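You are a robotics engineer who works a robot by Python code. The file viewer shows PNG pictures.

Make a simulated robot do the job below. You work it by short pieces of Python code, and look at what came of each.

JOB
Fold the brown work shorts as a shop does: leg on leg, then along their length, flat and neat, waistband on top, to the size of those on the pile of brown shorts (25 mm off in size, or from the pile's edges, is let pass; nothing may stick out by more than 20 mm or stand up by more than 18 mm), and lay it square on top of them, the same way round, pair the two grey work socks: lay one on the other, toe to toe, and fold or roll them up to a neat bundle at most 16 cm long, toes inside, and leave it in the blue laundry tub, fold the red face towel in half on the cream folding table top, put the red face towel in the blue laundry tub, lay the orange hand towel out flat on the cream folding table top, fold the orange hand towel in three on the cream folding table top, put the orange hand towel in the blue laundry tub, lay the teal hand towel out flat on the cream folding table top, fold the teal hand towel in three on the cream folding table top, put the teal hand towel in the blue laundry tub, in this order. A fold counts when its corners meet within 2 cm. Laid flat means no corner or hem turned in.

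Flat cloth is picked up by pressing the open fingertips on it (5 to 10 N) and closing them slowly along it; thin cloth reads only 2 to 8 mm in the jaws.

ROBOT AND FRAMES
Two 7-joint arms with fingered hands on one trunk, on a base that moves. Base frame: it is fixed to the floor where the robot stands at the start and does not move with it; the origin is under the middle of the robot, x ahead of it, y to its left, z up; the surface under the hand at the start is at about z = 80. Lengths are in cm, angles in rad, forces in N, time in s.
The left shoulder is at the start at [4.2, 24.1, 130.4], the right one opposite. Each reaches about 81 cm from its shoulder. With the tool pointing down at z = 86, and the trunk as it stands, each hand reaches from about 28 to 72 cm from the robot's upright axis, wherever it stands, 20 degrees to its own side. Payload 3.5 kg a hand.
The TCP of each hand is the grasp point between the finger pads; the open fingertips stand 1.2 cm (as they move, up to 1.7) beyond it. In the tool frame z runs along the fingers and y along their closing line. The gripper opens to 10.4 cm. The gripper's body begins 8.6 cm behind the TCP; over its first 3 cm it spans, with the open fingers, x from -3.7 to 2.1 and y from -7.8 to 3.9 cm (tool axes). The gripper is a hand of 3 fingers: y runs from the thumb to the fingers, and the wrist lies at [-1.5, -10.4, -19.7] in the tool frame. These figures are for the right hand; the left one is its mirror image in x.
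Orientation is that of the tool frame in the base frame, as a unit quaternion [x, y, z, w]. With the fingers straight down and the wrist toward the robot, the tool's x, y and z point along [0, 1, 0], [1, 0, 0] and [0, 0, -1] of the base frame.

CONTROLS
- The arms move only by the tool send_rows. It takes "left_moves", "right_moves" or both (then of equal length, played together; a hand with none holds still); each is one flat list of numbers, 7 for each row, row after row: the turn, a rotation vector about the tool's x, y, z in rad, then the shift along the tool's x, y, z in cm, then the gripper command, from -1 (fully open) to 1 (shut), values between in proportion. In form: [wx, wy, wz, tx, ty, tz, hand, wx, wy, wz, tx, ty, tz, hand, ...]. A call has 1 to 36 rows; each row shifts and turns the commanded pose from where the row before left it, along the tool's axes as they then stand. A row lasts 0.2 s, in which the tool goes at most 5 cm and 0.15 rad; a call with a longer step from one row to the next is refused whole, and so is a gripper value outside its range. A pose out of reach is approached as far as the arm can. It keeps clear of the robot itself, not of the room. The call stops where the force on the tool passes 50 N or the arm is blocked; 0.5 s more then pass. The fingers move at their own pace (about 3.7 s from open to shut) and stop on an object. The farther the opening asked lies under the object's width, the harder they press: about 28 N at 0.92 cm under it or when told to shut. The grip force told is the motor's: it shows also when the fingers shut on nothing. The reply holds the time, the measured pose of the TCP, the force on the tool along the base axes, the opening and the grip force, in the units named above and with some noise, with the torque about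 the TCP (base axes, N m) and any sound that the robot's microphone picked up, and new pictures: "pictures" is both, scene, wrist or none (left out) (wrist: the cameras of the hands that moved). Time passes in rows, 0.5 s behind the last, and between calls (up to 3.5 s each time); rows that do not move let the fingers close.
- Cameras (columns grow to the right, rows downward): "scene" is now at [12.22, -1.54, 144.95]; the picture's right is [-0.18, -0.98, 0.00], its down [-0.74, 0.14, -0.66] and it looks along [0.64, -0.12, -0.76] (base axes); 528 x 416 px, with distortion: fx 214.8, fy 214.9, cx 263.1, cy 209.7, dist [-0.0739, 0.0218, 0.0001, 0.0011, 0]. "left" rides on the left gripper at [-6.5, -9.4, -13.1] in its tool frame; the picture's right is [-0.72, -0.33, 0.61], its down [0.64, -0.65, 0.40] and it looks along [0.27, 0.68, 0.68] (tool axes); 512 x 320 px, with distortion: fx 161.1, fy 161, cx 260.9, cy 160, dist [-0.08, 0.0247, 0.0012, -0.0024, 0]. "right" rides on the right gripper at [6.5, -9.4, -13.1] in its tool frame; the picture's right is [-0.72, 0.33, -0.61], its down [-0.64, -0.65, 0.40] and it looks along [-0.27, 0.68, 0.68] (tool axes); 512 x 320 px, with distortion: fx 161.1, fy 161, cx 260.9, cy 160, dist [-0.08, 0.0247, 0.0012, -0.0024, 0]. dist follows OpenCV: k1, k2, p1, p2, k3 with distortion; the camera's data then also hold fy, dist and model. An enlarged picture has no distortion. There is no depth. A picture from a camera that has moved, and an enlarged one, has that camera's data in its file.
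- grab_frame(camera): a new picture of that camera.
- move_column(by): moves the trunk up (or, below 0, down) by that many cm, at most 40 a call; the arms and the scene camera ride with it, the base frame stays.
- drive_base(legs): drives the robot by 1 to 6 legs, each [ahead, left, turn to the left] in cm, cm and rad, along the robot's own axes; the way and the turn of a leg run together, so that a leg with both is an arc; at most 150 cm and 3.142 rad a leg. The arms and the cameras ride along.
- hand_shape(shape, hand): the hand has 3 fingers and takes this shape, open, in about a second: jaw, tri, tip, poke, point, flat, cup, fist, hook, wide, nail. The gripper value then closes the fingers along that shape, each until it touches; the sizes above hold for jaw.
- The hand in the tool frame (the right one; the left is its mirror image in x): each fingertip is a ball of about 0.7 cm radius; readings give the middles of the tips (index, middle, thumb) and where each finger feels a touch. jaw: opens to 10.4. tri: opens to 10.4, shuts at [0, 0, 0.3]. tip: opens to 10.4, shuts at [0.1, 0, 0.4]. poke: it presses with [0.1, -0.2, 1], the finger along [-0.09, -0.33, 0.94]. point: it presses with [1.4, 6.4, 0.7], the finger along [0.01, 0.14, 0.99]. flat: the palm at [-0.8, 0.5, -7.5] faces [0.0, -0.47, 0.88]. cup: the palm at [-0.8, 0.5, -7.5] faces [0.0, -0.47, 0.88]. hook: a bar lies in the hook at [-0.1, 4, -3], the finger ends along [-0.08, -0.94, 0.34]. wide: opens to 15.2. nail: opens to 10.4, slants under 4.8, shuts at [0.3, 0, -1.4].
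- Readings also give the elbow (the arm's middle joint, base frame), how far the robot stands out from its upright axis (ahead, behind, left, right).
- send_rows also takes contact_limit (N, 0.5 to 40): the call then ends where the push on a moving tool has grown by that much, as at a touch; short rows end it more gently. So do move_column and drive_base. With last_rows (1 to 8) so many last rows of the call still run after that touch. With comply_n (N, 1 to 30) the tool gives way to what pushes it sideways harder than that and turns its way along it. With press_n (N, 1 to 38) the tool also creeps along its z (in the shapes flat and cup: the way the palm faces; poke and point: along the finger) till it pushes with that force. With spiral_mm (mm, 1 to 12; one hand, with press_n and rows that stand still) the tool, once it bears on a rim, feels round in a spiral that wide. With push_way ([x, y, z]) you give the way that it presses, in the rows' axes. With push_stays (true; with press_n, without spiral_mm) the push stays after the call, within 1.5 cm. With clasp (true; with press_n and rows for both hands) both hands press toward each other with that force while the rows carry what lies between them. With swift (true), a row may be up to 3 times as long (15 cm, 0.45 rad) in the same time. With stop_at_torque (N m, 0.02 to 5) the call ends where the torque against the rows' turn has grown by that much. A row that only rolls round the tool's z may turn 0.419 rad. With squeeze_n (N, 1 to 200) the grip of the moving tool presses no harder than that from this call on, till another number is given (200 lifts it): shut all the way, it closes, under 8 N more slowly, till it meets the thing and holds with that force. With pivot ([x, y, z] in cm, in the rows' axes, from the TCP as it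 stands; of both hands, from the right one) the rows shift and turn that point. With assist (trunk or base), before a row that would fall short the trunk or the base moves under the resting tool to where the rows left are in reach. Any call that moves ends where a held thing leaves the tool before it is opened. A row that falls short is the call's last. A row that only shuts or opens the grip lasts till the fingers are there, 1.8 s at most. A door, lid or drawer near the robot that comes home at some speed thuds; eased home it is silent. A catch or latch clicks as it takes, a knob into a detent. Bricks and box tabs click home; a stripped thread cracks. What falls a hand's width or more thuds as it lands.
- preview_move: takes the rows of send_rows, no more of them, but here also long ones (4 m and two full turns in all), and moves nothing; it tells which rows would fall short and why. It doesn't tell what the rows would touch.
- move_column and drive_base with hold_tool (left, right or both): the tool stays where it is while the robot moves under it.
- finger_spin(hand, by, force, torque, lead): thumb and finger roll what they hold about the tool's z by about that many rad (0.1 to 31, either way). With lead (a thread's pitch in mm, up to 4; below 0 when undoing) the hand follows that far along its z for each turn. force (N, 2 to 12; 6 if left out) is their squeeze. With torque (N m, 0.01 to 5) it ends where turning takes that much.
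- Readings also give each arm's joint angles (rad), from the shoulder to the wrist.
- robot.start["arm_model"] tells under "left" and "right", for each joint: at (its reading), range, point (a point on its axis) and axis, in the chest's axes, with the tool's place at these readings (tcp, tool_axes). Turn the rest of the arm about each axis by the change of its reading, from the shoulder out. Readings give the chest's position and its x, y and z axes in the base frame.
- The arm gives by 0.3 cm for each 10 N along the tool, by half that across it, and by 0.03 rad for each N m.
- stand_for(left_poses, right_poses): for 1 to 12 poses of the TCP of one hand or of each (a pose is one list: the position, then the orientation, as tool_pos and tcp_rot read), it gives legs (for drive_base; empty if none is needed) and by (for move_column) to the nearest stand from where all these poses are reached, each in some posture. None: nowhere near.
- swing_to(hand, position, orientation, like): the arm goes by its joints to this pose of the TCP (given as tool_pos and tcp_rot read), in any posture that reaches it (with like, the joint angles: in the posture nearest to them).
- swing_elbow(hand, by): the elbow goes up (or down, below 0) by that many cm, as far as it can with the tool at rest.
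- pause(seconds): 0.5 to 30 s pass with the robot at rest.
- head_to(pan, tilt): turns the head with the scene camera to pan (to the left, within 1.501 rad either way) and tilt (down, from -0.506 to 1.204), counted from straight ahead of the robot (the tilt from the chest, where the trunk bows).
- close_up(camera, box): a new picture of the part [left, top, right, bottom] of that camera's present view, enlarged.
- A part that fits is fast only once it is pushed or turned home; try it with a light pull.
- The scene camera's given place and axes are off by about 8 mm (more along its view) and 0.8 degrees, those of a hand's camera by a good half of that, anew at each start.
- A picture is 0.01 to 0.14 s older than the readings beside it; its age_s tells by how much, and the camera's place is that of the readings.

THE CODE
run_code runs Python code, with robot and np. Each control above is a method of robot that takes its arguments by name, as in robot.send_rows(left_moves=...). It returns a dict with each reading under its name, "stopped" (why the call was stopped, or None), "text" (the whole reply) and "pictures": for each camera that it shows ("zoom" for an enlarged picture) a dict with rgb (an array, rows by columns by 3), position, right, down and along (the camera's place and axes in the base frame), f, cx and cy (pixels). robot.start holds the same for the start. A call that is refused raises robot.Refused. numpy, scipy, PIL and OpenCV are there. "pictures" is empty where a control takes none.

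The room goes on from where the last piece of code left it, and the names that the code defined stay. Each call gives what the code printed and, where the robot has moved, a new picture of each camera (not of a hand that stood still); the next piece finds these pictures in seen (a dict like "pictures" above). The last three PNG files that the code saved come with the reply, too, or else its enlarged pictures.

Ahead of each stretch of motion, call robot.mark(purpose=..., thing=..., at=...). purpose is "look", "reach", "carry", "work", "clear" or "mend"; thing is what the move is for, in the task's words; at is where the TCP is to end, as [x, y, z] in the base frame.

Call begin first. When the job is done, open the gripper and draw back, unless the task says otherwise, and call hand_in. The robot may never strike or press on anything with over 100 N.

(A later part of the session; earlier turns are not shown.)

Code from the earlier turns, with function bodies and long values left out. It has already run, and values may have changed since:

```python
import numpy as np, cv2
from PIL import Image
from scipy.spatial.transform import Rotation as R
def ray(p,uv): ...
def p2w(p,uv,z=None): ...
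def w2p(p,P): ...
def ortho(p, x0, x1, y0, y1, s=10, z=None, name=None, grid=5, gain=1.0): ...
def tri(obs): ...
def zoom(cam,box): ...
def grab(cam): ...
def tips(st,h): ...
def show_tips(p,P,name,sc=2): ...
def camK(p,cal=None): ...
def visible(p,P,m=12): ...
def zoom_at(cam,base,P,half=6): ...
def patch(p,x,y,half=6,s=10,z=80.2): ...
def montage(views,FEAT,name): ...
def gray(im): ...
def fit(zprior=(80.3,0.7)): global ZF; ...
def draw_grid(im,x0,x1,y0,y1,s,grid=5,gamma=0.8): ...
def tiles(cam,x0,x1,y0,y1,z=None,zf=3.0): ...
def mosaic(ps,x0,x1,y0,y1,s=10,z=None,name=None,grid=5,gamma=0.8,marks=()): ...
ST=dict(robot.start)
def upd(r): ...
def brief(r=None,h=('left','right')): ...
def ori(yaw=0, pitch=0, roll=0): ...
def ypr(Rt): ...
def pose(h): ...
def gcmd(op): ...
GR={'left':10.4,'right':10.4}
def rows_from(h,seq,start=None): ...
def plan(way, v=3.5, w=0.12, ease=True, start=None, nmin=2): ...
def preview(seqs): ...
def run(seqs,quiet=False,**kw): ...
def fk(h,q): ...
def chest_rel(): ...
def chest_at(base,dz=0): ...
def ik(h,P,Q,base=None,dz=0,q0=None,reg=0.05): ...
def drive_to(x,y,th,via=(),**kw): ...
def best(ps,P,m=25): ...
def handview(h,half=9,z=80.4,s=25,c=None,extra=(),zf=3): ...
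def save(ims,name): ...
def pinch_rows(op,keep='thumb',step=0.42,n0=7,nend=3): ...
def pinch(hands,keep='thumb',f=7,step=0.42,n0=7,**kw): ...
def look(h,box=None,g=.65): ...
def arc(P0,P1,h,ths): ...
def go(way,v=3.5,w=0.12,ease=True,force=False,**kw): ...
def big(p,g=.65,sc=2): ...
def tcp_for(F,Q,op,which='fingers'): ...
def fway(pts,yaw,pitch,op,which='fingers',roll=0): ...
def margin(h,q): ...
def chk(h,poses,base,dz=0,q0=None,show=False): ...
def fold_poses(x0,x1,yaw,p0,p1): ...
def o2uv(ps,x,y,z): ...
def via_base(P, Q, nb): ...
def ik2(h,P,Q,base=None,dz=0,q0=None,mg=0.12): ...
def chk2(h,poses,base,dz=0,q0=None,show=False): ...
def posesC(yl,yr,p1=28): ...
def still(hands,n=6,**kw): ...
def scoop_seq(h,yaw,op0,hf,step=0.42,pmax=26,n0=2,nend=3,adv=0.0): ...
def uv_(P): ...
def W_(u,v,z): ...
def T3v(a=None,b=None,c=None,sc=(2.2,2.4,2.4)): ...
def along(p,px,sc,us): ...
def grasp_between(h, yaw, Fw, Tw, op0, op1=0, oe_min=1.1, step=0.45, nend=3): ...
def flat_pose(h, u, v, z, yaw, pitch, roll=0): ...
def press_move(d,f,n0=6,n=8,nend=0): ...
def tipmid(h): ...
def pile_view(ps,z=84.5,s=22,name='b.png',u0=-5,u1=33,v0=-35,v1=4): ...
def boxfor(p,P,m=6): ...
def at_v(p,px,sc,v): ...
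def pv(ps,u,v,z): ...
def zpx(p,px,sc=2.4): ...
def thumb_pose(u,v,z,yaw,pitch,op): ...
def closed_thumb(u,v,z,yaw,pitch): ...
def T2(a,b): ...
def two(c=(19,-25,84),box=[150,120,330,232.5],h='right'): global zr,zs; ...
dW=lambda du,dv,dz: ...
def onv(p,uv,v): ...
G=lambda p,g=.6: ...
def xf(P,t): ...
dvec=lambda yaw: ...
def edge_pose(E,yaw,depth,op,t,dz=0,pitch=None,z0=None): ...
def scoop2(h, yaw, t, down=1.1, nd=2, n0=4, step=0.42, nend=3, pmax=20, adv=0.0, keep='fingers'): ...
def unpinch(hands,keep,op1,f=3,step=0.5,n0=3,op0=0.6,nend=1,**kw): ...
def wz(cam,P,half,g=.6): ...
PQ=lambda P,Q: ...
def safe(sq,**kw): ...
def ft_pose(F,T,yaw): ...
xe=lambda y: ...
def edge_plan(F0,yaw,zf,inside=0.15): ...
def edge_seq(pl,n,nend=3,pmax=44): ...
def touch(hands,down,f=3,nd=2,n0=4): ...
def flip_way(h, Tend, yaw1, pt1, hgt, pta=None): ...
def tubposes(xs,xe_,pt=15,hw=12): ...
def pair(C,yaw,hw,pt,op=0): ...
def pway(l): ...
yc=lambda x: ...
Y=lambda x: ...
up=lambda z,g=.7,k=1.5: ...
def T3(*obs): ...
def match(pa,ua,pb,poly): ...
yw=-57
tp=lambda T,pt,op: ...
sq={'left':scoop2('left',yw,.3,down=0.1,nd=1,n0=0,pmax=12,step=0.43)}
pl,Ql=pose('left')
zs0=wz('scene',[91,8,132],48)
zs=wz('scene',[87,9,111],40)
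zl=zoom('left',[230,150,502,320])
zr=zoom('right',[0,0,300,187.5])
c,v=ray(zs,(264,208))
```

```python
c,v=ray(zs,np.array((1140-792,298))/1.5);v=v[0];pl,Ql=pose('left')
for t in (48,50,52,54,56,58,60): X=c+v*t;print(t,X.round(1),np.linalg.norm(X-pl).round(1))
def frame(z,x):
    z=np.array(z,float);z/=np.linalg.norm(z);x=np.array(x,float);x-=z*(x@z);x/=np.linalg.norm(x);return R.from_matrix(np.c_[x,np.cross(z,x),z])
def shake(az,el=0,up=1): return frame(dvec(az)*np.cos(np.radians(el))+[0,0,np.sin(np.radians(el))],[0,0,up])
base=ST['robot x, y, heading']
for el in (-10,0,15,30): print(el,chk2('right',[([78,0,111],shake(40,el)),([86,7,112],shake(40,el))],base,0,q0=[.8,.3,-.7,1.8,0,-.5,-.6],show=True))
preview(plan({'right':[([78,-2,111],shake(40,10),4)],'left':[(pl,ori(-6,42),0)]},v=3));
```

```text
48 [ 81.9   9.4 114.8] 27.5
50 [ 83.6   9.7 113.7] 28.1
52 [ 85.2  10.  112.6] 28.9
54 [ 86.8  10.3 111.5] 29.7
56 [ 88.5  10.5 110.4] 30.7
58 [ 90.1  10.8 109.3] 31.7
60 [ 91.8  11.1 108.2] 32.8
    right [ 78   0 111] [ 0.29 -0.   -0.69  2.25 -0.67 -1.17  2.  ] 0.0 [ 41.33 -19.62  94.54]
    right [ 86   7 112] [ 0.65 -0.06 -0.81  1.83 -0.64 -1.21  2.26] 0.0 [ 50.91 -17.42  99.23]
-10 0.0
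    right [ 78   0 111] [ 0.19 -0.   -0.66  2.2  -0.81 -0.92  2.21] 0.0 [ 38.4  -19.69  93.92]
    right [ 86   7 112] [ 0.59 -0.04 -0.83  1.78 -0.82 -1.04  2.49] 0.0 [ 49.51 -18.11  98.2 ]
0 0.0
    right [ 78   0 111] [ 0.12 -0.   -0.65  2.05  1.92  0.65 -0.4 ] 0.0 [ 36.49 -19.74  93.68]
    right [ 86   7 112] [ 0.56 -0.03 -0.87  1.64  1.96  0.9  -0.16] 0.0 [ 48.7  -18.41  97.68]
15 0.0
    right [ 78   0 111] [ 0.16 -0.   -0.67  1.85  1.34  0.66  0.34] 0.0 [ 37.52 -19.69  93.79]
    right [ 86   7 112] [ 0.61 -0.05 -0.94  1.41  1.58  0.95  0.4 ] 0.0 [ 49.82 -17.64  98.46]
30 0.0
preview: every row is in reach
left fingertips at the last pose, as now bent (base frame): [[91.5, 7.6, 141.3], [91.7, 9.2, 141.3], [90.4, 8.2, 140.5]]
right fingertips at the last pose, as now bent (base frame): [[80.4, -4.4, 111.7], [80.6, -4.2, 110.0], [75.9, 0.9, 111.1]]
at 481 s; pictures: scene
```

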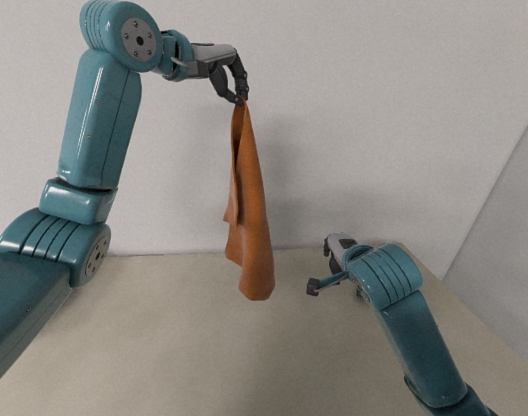

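```python
import inspect
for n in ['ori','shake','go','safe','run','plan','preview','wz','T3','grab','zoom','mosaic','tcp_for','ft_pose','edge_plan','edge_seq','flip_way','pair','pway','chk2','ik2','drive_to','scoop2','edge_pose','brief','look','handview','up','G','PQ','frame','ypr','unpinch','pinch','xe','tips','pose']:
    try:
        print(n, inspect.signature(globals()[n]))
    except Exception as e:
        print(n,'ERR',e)
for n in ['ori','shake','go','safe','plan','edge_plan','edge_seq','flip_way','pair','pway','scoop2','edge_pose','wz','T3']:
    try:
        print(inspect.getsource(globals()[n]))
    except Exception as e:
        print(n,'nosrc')
```

```text
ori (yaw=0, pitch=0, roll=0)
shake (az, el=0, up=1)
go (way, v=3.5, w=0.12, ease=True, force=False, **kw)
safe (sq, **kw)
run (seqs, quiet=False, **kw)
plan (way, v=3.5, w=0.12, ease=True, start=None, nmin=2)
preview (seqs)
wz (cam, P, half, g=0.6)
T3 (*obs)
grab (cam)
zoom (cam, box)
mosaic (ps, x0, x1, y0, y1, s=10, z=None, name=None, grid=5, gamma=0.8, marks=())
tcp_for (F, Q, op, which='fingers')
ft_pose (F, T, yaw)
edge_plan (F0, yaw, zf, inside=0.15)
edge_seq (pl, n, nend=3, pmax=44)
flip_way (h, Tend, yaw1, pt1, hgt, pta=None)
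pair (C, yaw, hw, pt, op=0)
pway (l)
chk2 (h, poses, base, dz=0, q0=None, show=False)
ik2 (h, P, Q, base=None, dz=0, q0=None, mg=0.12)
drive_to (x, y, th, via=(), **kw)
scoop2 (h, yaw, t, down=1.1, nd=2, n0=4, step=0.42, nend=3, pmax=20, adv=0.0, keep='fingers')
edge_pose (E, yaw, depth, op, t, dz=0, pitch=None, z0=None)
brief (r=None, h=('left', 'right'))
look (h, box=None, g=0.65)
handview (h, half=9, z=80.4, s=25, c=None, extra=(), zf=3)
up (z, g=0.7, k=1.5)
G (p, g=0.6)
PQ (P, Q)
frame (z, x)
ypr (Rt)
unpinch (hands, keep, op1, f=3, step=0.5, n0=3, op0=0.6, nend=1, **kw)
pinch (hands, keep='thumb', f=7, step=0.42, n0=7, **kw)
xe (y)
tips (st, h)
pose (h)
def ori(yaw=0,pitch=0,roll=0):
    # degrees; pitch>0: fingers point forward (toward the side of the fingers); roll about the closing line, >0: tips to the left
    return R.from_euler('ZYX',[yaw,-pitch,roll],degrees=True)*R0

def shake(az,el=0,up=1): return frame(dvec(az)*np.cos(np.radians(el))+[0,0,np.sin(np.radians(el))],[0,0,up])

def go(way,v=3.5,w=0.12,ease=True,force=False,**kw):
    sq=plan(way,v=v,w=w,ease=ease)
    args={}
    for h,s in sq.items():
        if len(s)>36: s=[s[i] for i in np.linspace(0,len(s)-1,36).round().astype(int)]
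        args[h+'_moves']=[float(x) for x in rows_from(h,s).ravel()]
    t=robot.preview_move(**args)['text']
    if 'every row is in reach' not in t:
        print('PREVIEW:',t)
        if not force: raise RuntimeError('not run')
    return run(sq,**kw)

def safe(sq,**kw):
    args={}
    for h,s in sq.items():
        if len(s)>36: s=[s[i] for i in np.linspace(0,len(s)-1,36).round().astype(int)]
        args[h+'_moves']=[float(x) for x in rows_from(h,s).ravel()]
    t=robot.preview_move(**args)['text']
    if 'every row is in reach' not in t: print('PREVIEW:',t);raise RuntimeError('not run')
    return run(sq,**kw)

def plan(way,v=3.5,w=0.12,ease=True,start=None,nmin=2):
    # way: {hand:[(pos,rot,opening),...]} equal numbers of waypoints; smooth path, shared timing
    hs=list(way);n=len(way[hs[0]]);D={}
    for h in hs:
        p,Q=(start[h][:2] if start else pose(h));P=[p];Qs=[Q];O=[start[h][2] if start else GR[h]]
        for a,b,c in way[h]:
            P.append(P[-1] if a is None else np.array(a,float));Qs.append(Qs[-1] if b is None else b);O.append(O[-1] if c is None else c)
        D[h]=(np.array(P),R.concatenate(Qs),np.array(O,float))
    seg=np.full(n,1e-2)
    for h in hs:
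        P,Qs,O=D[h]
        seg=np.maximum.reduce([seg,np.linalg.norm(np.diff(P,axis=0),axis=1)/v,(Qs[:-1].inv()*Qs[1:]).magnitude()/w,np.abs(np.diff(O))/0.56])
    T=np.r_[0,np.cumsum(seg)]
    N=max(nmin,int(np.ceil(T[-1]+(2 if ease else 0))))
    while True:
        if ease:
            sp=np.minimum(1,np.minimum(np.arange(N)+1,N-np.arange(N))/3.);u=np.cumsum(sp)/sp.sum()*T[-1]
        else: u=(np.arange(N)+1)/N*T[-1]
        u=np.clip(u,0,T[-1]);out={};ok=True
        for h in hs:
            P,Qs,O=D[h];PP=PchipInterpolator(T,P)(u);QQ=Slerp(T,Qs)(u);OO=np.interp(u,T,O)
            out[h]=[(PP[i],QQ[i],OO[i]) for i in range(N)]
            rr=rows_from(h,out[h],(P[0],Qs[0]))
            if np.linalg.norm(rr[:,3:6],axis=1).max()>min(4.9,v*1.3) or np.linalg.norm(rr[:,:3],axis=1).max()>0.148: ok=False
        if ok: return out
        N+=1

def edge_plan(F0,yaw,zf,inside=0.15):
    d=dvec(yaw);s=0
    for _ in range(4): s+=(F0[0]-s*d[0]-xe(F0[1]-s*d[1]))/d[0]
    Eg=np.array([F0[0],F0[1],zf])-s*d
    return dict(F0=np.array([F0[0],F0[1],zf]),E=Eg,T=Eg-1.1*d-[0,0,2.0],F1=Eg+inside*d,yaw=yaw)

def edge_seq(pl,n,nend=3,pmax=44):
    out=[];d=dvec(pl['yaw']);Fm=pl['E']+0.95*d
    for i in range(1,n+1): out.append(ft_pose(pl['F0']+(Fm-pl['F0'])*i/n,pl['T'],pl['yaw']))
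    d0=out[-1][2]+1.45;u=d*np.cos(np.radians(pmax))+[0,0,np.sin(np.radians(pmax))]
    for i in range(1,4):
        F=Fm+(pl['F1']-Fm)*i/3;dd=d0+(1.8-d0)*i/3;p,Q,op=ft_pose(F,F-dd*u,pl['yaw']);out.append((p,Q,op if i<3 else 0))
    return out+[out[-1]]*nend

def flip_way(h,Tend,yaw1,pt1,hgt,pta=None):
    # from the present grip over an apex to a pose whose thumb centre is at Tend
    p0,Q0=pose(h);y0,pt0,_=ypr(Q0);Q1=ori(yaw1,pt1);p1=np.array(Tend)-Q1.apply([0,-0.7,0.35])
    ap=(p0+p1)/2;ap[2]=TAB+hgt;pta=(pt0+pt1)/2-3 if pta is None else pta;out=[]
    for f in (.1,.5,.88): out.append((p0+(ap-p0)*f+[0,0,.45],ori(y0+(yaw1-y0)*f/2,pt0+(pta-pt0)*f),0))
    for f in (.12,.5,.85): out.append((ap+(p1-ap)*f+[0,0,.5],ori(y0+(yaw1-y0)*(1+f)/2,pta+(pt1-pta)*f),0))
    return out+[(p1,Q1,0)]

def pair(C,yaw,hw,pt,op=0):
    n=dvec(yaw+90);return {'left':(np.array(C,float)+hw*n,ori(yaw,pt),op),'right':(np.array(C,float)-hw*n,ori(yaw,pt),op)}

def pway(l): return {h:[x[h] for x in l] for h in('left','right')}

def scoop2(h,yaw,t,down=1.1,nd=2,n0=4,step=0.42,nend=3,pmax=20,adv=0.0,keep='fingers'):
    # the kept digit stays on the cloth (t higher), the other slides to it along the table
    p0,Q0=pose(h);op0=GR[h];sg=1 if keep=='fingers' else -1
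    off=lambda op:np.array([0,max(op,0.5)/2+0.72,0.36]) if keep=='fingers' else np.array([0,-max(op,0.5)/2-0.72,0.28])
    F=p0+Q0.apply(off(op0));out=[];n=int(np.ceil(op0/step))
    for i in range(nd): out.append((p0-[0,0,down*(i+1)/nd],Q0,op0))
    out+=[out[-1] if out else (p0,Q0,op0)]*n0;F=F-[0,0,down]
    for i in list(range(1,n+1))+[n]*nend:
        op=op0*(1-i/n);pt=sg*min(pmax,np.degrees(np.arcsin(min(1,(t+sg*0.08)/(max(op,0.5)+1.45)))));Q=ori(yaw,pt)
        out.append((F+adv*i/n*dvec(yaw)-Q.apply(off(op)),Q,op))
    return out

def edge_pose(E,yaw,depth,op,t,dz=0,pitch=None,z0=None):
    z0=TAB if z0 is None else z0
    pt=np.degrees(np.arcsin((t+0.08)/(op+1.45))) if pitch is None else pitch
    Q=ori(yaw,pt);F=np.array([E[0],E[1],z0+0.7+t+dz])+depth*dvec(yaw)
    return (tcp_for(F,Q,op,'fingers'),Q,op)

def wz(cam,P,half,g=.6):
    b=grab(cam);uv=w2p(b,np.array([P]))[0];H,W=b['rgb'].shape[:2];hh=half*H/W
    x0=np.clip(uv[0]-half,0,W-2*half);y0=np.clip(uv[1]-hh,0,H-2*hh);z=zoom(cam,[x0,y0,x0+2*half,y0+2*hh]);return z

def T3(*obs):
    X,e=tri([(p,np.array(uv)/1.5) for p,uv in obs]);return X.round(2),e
at 481 s; pictures: none, as the robot has not moved
```

```python
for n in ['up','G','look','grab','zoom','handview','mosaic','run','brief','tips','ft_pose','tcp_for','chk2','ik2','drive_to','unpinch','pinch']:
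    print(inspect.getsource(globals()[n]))
ps=grab('scene');pr=grab('right');pl=grab('left')
from PIL import Image
up(ps,k=2).save('a.png') if hasattr(up(ps,k=2),'save') else None
up(pr,k=2).save('b.png');up(pl,k=2).save('c.png')
```

```text
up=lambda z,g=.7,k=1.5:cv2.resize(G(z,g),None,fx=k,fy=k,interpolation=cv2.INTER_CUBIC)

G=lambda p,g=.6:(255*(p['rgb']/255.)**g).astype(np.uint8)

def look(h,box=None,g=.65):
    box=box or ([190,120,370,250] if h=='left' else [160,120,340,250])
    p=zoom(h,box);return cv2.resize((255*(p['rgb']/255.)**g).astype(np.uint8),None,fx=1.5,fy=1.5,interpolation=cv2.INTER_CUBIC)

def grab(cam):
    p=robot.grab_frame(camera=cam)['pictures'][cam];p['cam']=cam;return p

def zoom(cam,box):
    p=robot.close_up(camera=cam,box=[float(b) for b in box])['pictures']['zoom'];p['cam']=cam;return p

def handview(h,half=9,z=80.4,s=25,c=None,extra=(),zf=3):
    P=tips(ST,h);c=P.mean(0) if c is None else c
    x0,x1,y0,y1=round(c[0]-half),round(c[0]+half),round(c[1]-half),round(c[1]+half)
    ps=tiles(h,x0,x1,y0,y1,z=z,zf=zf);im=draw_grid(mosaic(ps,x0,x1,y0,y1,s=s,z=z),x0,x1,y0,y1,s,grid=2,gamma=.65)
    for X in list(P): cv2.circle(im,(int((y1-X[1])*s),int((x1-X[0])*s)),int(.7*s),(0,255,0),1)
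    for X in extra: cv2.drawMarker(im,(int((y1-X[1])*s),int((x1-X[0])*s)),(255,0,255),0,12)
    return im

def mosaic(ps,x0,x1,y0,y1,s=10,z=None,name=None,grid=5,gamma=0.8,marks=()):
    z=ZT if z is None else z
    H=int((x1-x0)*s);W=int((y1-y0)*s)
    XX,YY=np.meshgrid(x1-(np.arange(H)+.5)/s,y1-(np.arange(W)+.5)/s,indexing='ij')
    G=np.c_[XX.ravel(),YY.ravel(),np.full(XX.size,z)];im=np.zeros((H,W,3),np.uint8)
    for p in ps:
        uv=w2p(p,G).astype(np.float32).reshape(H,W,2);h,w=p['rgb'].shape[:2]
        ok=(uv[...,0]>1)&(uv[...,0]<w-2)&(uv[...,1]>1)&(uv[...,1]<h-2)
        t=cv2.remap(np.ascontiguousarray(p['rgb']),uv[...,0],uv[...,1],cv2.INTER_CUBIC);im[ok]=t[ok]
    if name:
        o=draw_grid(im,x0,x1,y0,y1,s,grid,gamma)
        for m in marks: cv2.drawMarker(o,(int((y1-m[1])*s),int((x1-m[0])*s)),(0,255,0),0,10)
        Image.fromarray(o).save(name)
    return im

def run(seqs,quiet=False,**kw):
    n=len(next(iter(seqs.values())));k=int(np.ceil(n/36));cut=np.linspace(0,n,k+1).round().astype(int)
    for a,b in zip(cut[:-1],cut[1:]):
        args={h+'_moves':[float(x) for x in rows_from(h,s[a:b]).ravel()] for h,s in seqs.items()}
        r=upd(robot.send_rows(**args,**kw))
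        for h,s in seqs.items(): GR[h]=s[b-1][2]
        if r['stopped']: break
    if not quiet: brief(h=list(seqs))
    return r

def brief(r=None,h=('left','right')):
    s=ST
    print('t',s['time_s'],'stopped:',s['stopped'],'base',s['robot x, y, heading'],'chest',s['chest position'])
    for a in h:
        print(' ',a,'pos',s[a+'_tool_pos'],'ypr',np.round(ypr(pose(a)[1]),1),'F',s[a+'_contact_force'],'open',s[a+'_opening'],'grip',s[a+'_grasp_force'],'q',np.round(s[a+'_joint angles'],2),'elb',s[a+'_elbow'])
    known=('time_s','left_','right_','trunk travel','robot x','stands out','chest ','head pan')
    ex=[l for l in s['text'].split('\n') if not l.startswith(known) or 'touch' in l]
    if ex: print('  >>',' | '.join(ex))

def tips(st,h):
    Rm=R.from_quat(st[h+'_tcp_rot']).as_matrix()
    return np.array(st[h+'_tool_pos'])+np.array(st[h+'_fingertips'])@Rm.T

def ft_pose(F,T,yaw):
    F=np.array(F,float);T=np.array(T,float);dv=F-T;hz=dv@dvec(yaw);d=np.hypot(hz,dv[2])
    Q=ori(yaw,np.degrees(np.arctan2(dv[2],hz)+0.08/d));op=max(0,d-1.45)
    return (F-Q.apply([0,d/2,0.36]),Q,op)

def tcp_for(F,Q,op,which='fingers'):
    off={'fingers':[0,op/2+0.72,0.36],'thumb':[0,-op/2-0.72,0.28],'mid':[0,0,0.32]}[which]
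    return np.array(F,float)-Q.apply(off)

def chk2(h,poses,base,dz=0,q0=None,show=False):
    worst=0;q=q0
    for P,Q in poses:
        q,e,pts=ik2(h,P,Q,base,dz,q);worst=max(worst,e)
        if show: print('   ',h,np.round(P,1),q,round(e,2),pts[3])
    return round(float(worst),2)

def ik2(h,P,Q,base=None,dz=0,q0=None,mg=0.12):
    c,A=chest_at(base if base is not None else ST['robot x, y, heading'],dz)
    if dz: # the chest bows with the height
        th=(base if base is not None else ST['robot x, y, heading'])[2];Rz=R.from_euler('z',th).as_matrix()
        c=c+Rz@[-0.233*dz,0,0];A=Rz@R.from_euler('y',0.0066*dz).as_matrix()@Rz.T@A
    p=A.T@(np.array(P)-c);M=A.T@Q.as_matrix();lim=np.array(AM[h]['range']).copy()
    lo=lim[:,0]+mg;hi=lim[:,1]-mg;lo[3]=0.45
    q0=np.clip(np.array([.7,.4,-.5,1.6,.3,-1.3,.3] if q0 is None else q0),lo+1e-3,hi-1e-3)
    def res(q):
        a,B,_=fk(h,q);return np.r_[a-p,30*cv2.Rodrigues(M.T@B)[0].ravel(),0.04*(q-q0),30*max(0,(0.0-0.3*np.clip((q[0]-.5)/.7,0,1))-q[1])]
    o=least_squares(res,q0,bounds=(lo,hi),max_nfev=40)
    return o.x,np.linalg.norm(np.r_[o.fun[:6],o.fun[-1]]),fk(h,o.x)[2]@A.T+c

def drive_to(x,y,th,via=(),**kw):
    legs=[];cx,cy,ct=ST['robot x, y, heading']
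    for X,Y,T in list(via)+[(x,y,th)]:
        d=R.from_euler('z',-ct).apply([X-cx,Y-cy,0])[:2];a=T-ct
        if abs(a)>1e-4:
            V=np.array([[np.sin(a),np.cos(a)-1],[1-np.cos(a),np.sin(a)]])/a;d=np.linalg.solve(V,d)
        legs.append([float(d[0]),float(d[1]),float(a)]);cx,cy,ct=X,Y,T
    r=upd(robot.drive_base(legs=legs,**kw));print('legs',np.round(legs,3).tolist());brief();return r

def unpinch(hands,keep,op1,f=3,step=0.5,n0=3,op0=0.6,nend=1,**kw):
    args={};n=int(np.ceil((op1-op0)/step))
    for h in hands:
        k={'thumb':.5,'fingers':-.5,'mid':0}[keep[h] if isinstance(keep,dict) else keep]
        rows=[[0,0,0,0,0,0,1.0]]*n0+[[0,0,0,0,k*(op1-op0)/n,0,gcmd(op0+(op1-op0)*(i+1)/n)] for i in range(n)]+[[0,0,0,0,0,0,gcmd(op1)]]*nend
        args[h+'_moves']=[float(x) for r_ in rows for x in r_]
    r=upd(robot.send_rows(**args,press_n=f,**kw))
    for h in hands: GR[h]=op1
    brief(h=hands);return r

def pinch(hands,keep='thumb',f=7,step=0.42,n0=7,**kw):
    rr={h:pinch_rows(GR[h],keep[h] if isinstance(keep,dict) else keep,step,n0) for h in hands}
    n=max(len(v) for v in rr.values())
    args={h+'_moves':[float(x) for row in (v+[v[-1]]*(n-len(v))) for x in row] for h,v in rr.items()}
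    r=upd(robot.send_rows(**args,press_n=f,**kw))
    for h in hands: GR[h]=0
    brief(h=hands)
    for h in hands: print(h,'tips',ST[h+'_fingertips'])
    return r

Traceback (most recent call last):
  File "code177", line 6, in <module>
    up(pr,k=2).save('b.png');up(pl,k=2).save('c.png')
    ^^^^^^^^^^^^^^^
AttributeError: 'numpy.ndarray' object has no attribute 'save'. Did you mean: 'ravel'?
at 481 s; pictures: none, as the robot has not moved
```

```python
sv=lambda im,n:Image.fromarray(im).save(n)
sv(up(ps,k=2),'a.png');sv(up(pr,k=2),'b.png');sv(up(pl,k=2),'c.png')
brief()
```

```text
t 474.0 stopped: None base [27.9, 2.46, 0.007] chest [31.56, 2.56, 123.99]
  left pos [90.69, 8.13, 140.89] ypr [-30.3  42.5  -0.1] F [-1.9, 0.4, 1.9] open 0.75 grip 14.2 q [ 1.6   0.16 -0.44  1.45  0.7  -1.32  0.22] elb [63.5, 30.4, 124.3]
  right pos [79.45, -12.22, 106.42] ypr [-4.5 21.9  0.1] F [-1.3, 1.1, 0.8] open 5.36 grip 0.0 q [ 0.63  0.2  -0.48  2.25 -0.13 -1.75  0.54] elb [50.9, -26.2, 99.3]
at 481 s; pictures: a.png, b.png, c.png
```

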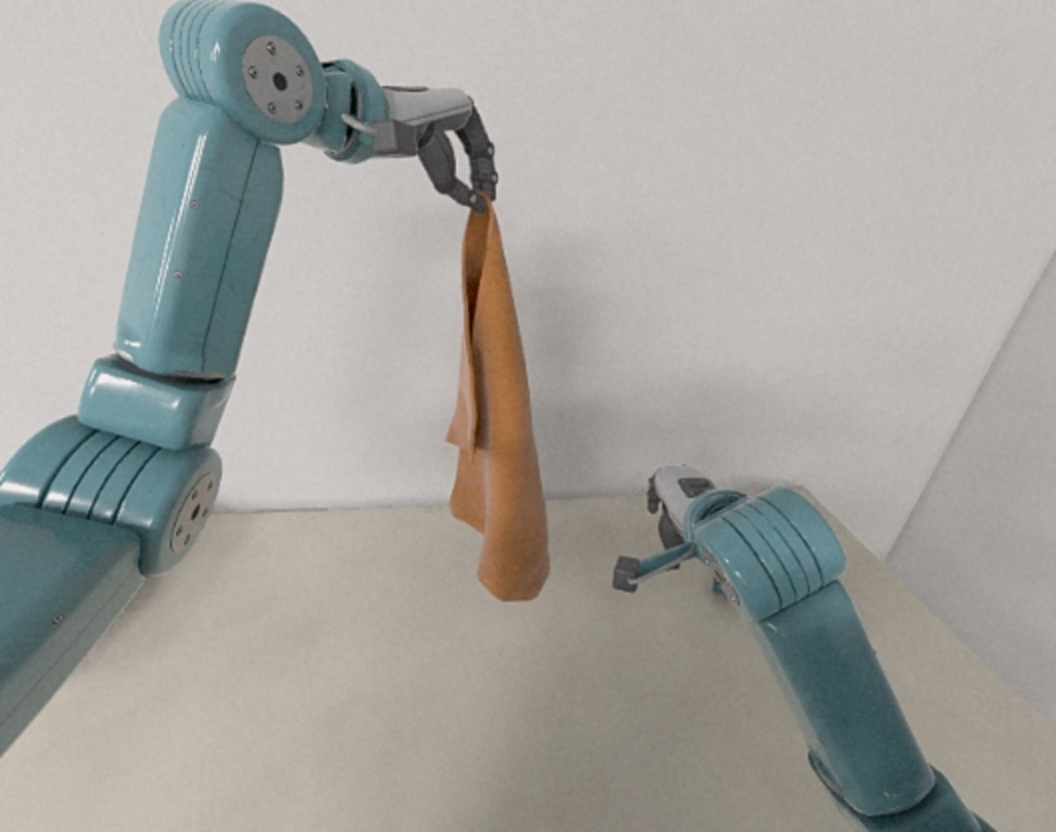

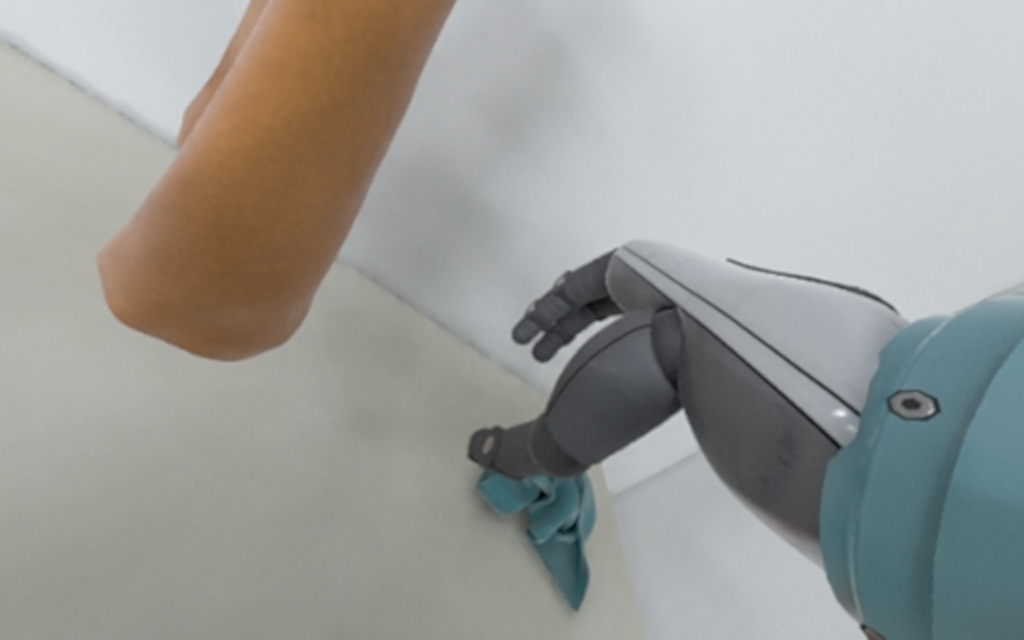

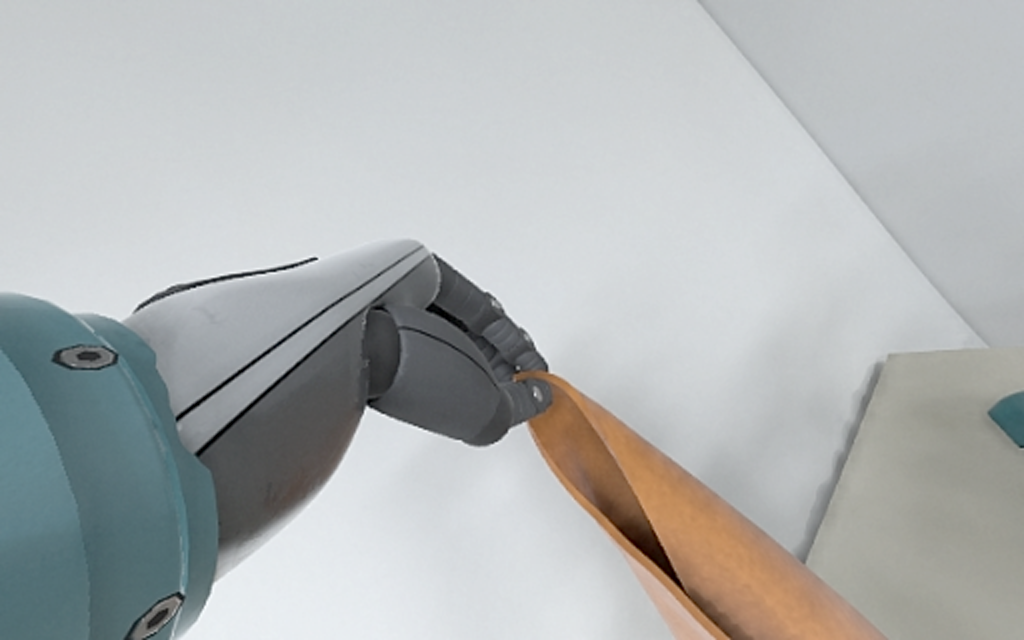

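```python
z1=zoom('scene',[195,175,295,254]);z2=zoom('scene',[195,230,295,309]);z3=zoom('scene',[190,85,310,180])
sv(up(z1),'a.png');sv(up(z2),'b.png');sv(up(z3),'c.png')
```

```text
at 481 s; pictures: a.png, b.png, c.png
```

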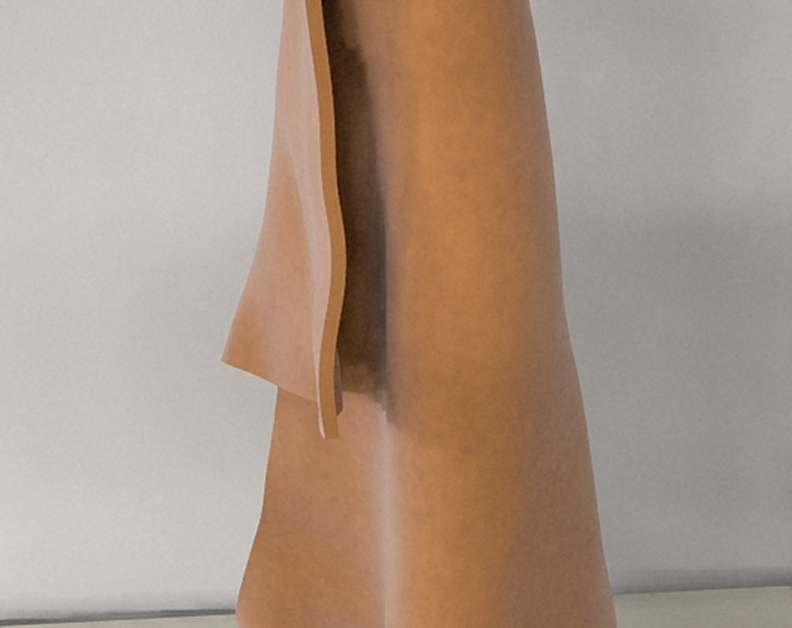

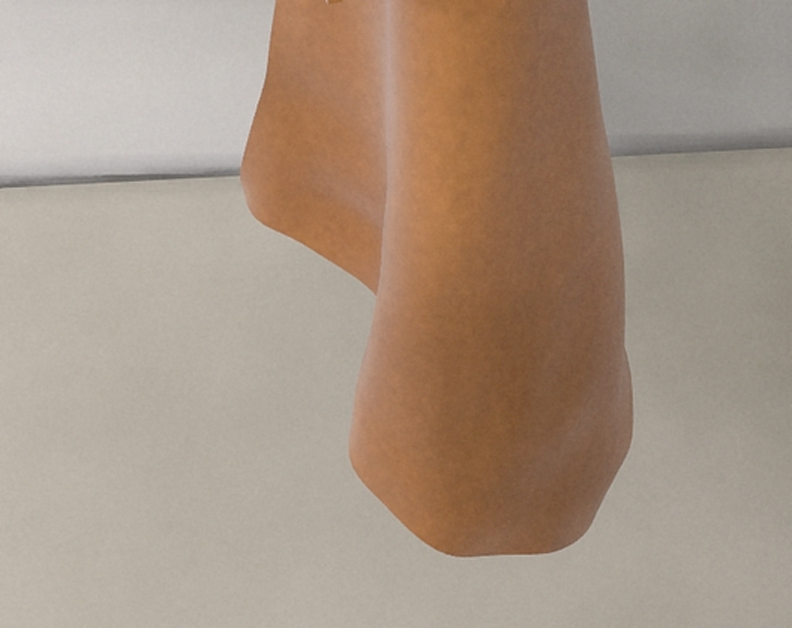

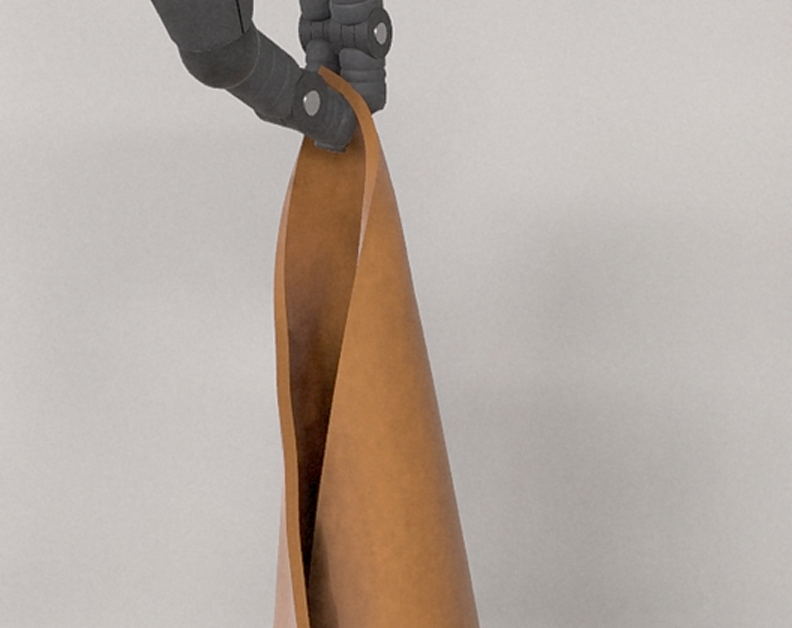

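```python
robot.mark(purpose='reach',thing='orange hand towel (second corner)',at=[78,-2,111])
pL=pose('left')[0]
r=go({'right':[([78,-2,111],shake(40,10),4.0)],'left':[([90.8,8.14,140.74],ori(-6,42),0)]},v=2.5,w=0.11)
ps=grab('scene');pr=grab('right')
sv(up(ps,k=2),'a.png');sv(up(pr,k=2),'b.png')
```

```text
t 485.0 stopped: None base [27.9, 2.46, 0.007] chest [31.56, 2.55, 123.97]
  right pos [77.98, -1.98, 111.01] ypr [-50.2   0.3  99.9] F [-4.2, -0.2, 0.9] open 4.05 grip 0.0 q [ 0.14  0.08 -0.64  2.15 -1.01 -0.74  2.55] elb [37.2, -22.3, 93.7]
  left pos [90.83, 8.08, 140.81] ypr [-6.2 42.1  0.4] F [-1.2, 0.4, 1.8] open 0.74 grip 13.5 q [ 1.74  0.16 -0.76  1.48  0.37 -1.5   0.7 ] elb [63.3, 29.5, 128.0]
  >> left joints allow a turn about the tool's z of: [1.571, -1.396] | right joints allow a turn about the tool's z of: [0.873, -4.887]
at 486 s; pictures: scene, right, left, a.png, b.png
```

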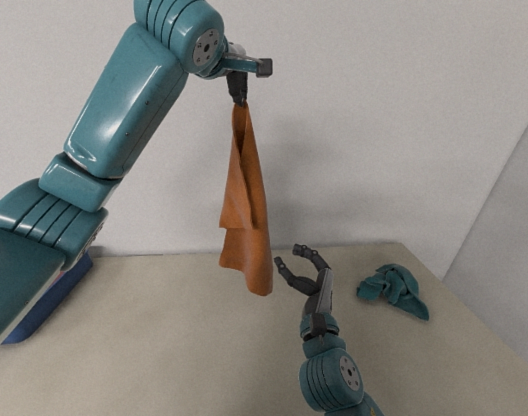

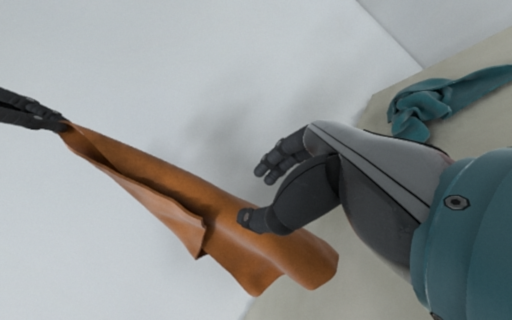

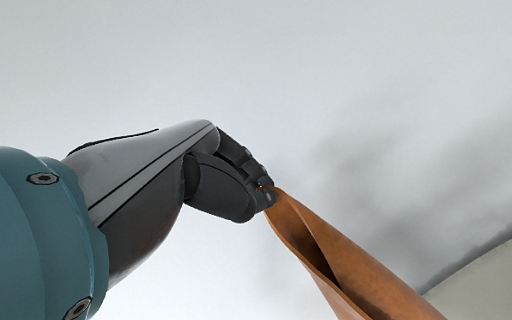

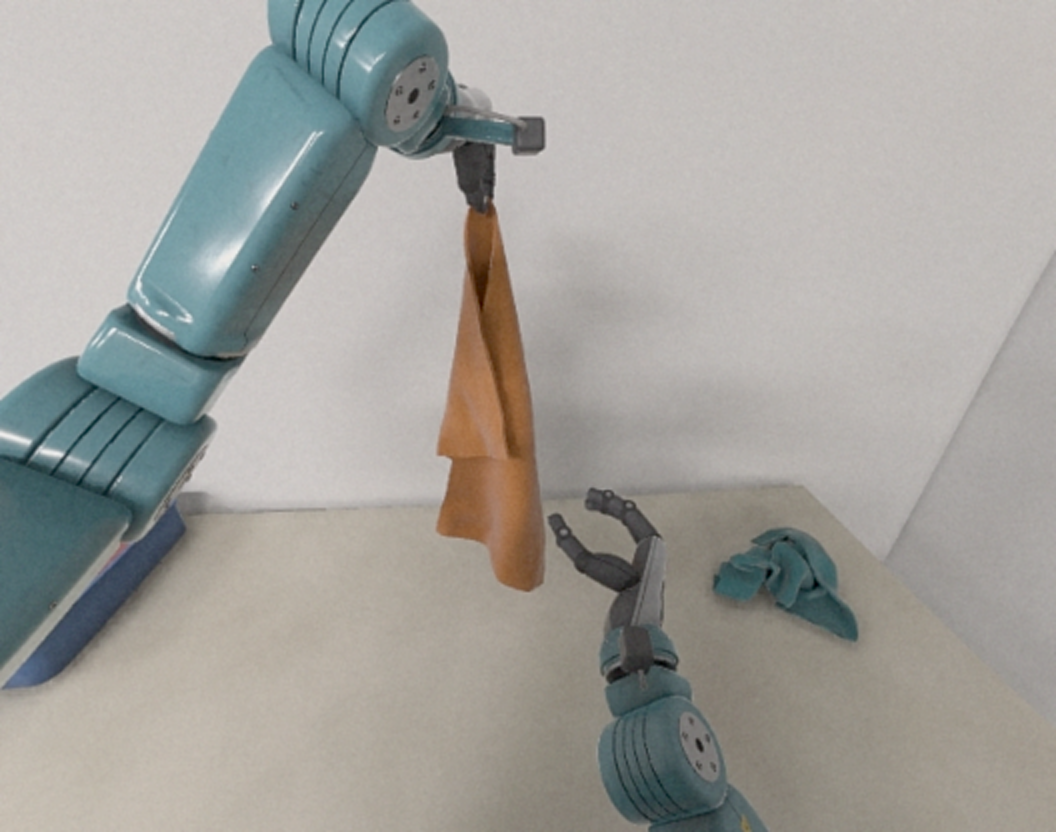

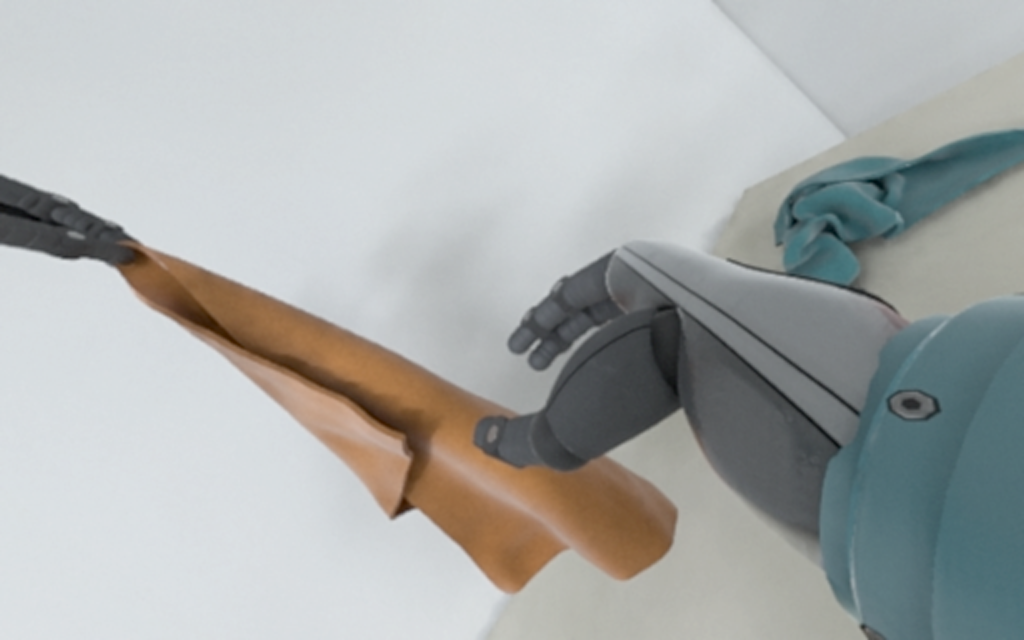

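```python
zs=zoom('scene',[205,180,295,251]);zr=zoom('right',[140,180,270,261])
sv(up(zs),'a.png');sv(up(zr),'b.png')
```

```text
at 486 s; pictures: a.png, b.png
```

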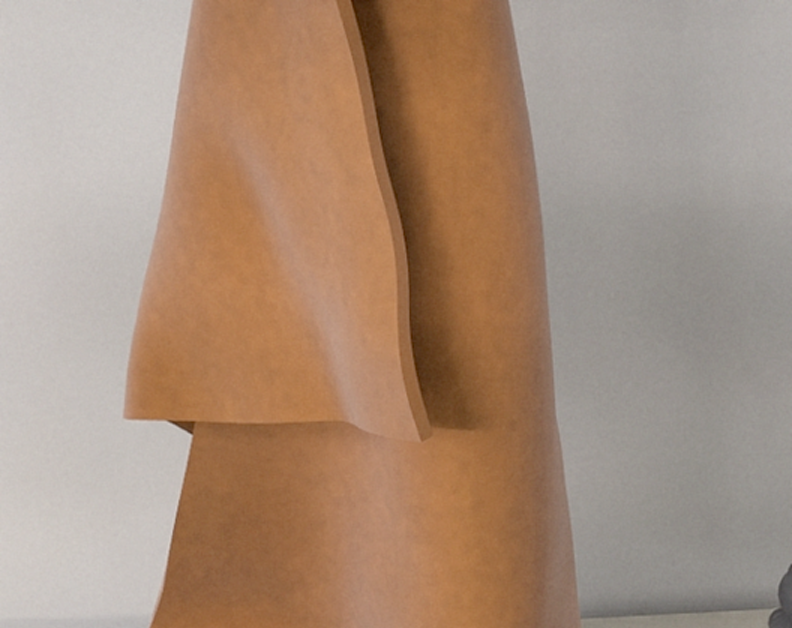

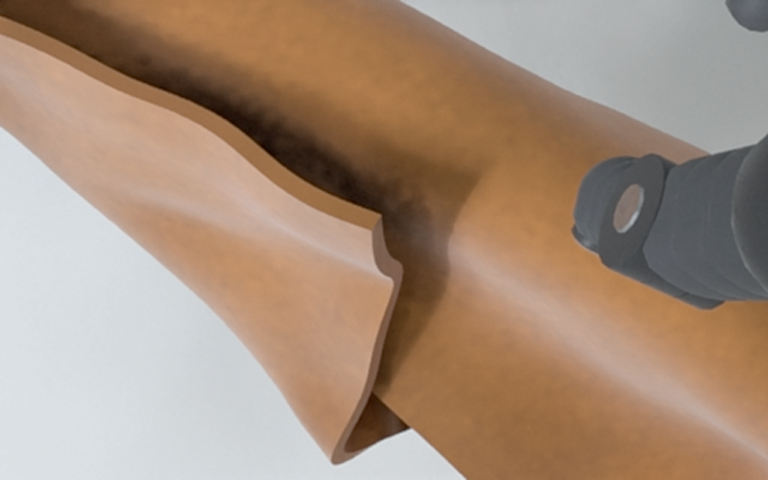

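```python
print('corner out',T3((zs,(421,441)),(zr,(372,230))))
print('corner in',T3((zs,(430,435)),(zr,(381,214))))
print('kink',T3((zs,(352,422)),(zr,(395,279))))
print('leftfold',T3((zs,(124,418)),(zr,(335,464))))
for a in [(398,330),(396,260),(380,190),(362,100)]:
    best=min([(T3((zs,a),(zr,b))[1] if np.isscalar(T3((zs,a),(zr,b))[1]) else np.max(T3((zs,a),(zr,b))[1]),b) for b in [(330,218),(300,203),(270,180),(240,155),(215,134),(190,120),(160,107),(120,92),(80,70),(40,50)]])
    print(a,best,T3((zs,a),(zr,best[1])))
print(zs['position'],zr['position'])
print(ST['right_fingertips'])
```

```text
corner out (array([ 83.42,   5.86, 113.86]), [0.03, 0.03])
corner in (array([ 83.74,   5.61, 113.87]), [0.07, 0.07])
kink (array([ 86.47,   8.  , 112.44]), [0.02, 0.02])
leftfold (array([ 89.83,  15.24, 110.37]), [0.05, 0.05])
(398, 330) (np.float64(0.03), (270, 180)) (array([ 84.52,   6.5 , 116.54]), [0.03, 0.03])
(396, 260) (np.float64(0.01), (215, 134)) (array([ 85.14,   6.52, 118.3 ]), [0.01, 0.01])
(380, 190) (np.float64(0.04), (160, 107)) (array([ 85.95,   6.96, 119.9 ]), [0.04, 0.04])
(362, 100) (np.float64(0.07), (80, 70)) (array([ 86.55,   7.41, 122.14]), [0.07, 0.07])
[ 43.65   2.61 141.72] [ 61.29  -3.84 115.04]
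[[0.57, 2.74, 0.37], [-1.1, 2.83, 0.36], [0.04, -2.77, 0.34]]
at 486 s; pictures: none, as the robot has not moved
```

```python
print(T3((zs,(482,432)),(zr,(485,175))),T3((zs,(410,425)),(zr,(450,240))))
C2=np.array([83.55,5.75,113.85]);ds=np.array([.37,.21,.90]);dl=np.array([.76,.54,-.36])
Pp=C2+1.5*ds+1.6*dl;Qg=shake(33,3);print(Pp)
Pg=Pp-Qg.apply([0,0.2,0.35])
way={'right':[(Pg-Qg.apply([0,0,4.5]),Qg,2.8),(Pg,Qg,2.8)]}
sq=plan(way,v=1.8)
print(len(sq['right']));print(preview(sq))
print('fingers',Pg+Qg.apply([0.57,2.15,.37]),Pg+Qg.apply([-1.1,2.15,.37]),'thumb',Pg+Qg.apply([0,-2.15,.34]))
```

```text
(array([ 86.54,   4.41, 112.04]), [0.03, 0.03]) (array([ 87.16,   6.55, 111.79]), [0.11, 0.11])
[ 85.32   6.93 114.62]
9
preview: every row is in reach
right fingertips at the last pose, as now bent (base frame): [[86.7, 4.8, 115.2], [86.8, 4.8, 113.5], [83.6, 9.4, 114.6]]
{'stopped': None, 'text': 'every row is in reach\nright fingertips at the last pose, as now bent (base frame): [[86.7, 4.8, 115.2], [86.8, 4.8, 113.5], [83.6, 9.4, 114.6]]', 'every row is in reach': '', 'right fingertips at the last pose, as now bent (base frame)': [[86.7, 4.8, 115.2], [86.8, 4.8, 113.5], [83.6, 9.4, 114.6]], 'pictures': {}}
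fingers [ 86.37   5.29 115.19] [ 86.45   5.34 113.53] thumb [ 84.03   8.89 114.62]
at 486 s; pictures: scene
```

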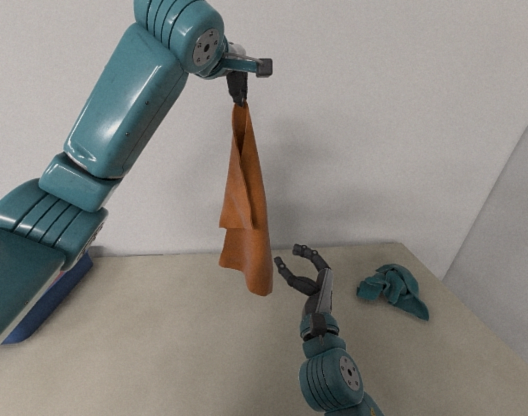

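```python
Qg=shake(29,3);Pg=Pp-Qg.apply([0,0.15,0.35])
robot.mark(purpose='reach',thing='orange hand towel (second corner)',at=[float(x) for x in Pg])
r=go({'right':[(Pg-Qg.apply([0,0,4.5]),Qg,2.5),(Pg,Qg,2.5)]},v=1.6)
zs=zoom('scene',[205,180,295,251]);zr=zoom('right',[200,140,320,215])
sv(up(zs),'a.png');sv(up(zr),'b.png')
```

```text
t 488.3 stopped: None base [27.9, 2.46, 0.007] chest [31.54, 2.56, 124.01]
  right pos [84.99, 6.88, 114.6] ypr [-60.8  -0.3  93.3] F [-4.9, 0.5, 1.3] open 2.58 grip 0.1 q [ 0.71 -0.08 -0.98  1.73 -0.96 -1.34  2.65] elb [52.0, -16.5, 100.2]
  >> right joints allow a turn about the tool's z of: [0.524, -3.142]
at 489 s; pictures: scene, right, a.png, b.png
```

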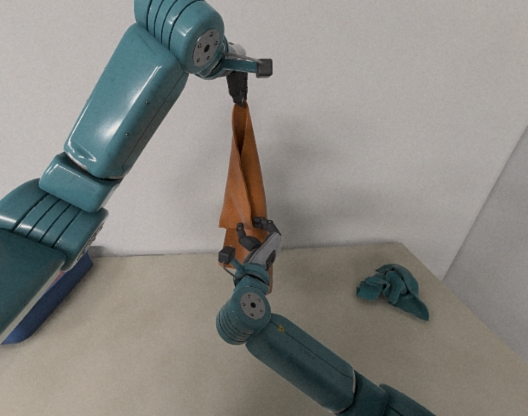

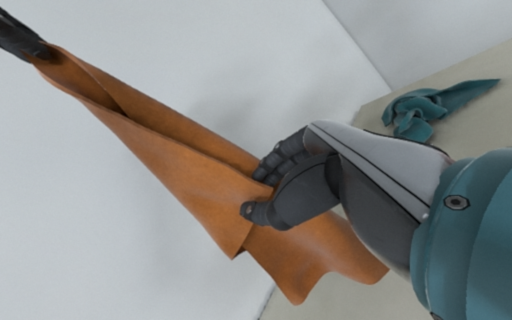

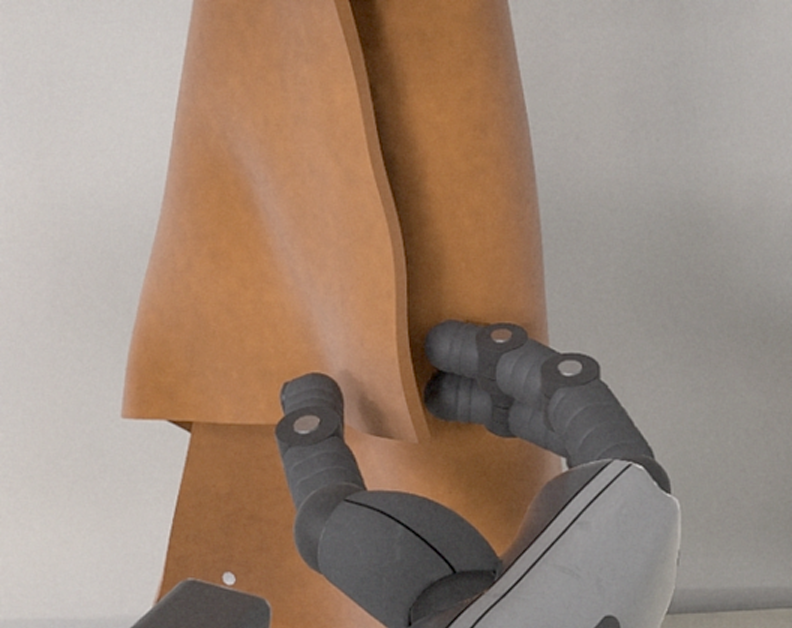

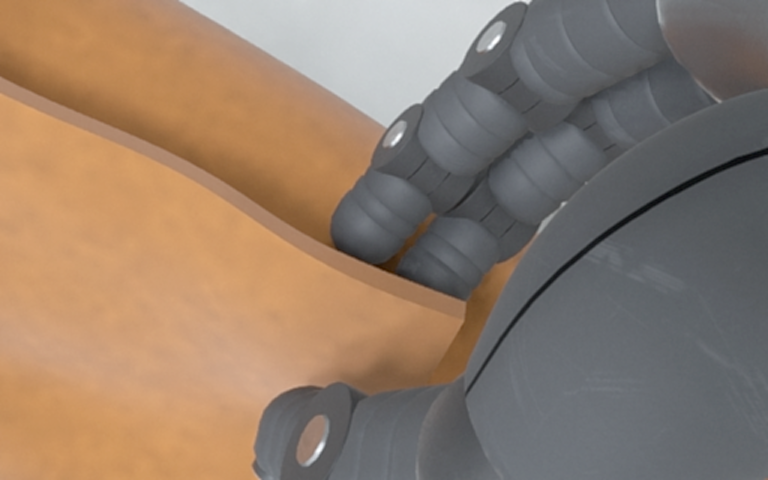

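```python
p0,Q0=pose('right');p1=p0+Q0.apply([0.1,0,0.25])
sq={'right':[(p0+(p1-p0)*min(1,(i+1)/3),Q0,max(0,2.5-0.5*(i+1))) for i in range(7)]}
r=run(sq,squeeze_n=14)
zs=zoom('scene',[205,180,295,251]);zr=zoom('right',[200,140,320,215])
sv(up(zs),'a.png');sv(up(zr),'b.png')
```

```text
t 491.6 stopped: None base [27.9, 2.46, 0.007] chest [31.56, 2.56, 124.01]
  right pos [85.15, 7.0, 114.74] ypr [-60.8  -0.3  93.3] F [-4.2, 1.3, 0.7] open 0.9 grip 14.1 q [ 0.78 -0.05 -1.03  1.72 -0.9  -1.4   2.69] elb [53.5, -17.4, 101.3]
  >> right joints allow a turn about the tool's z of: [0.873, -6.283]
at 492 s; pictures: scene, right, a.png, b.png
```

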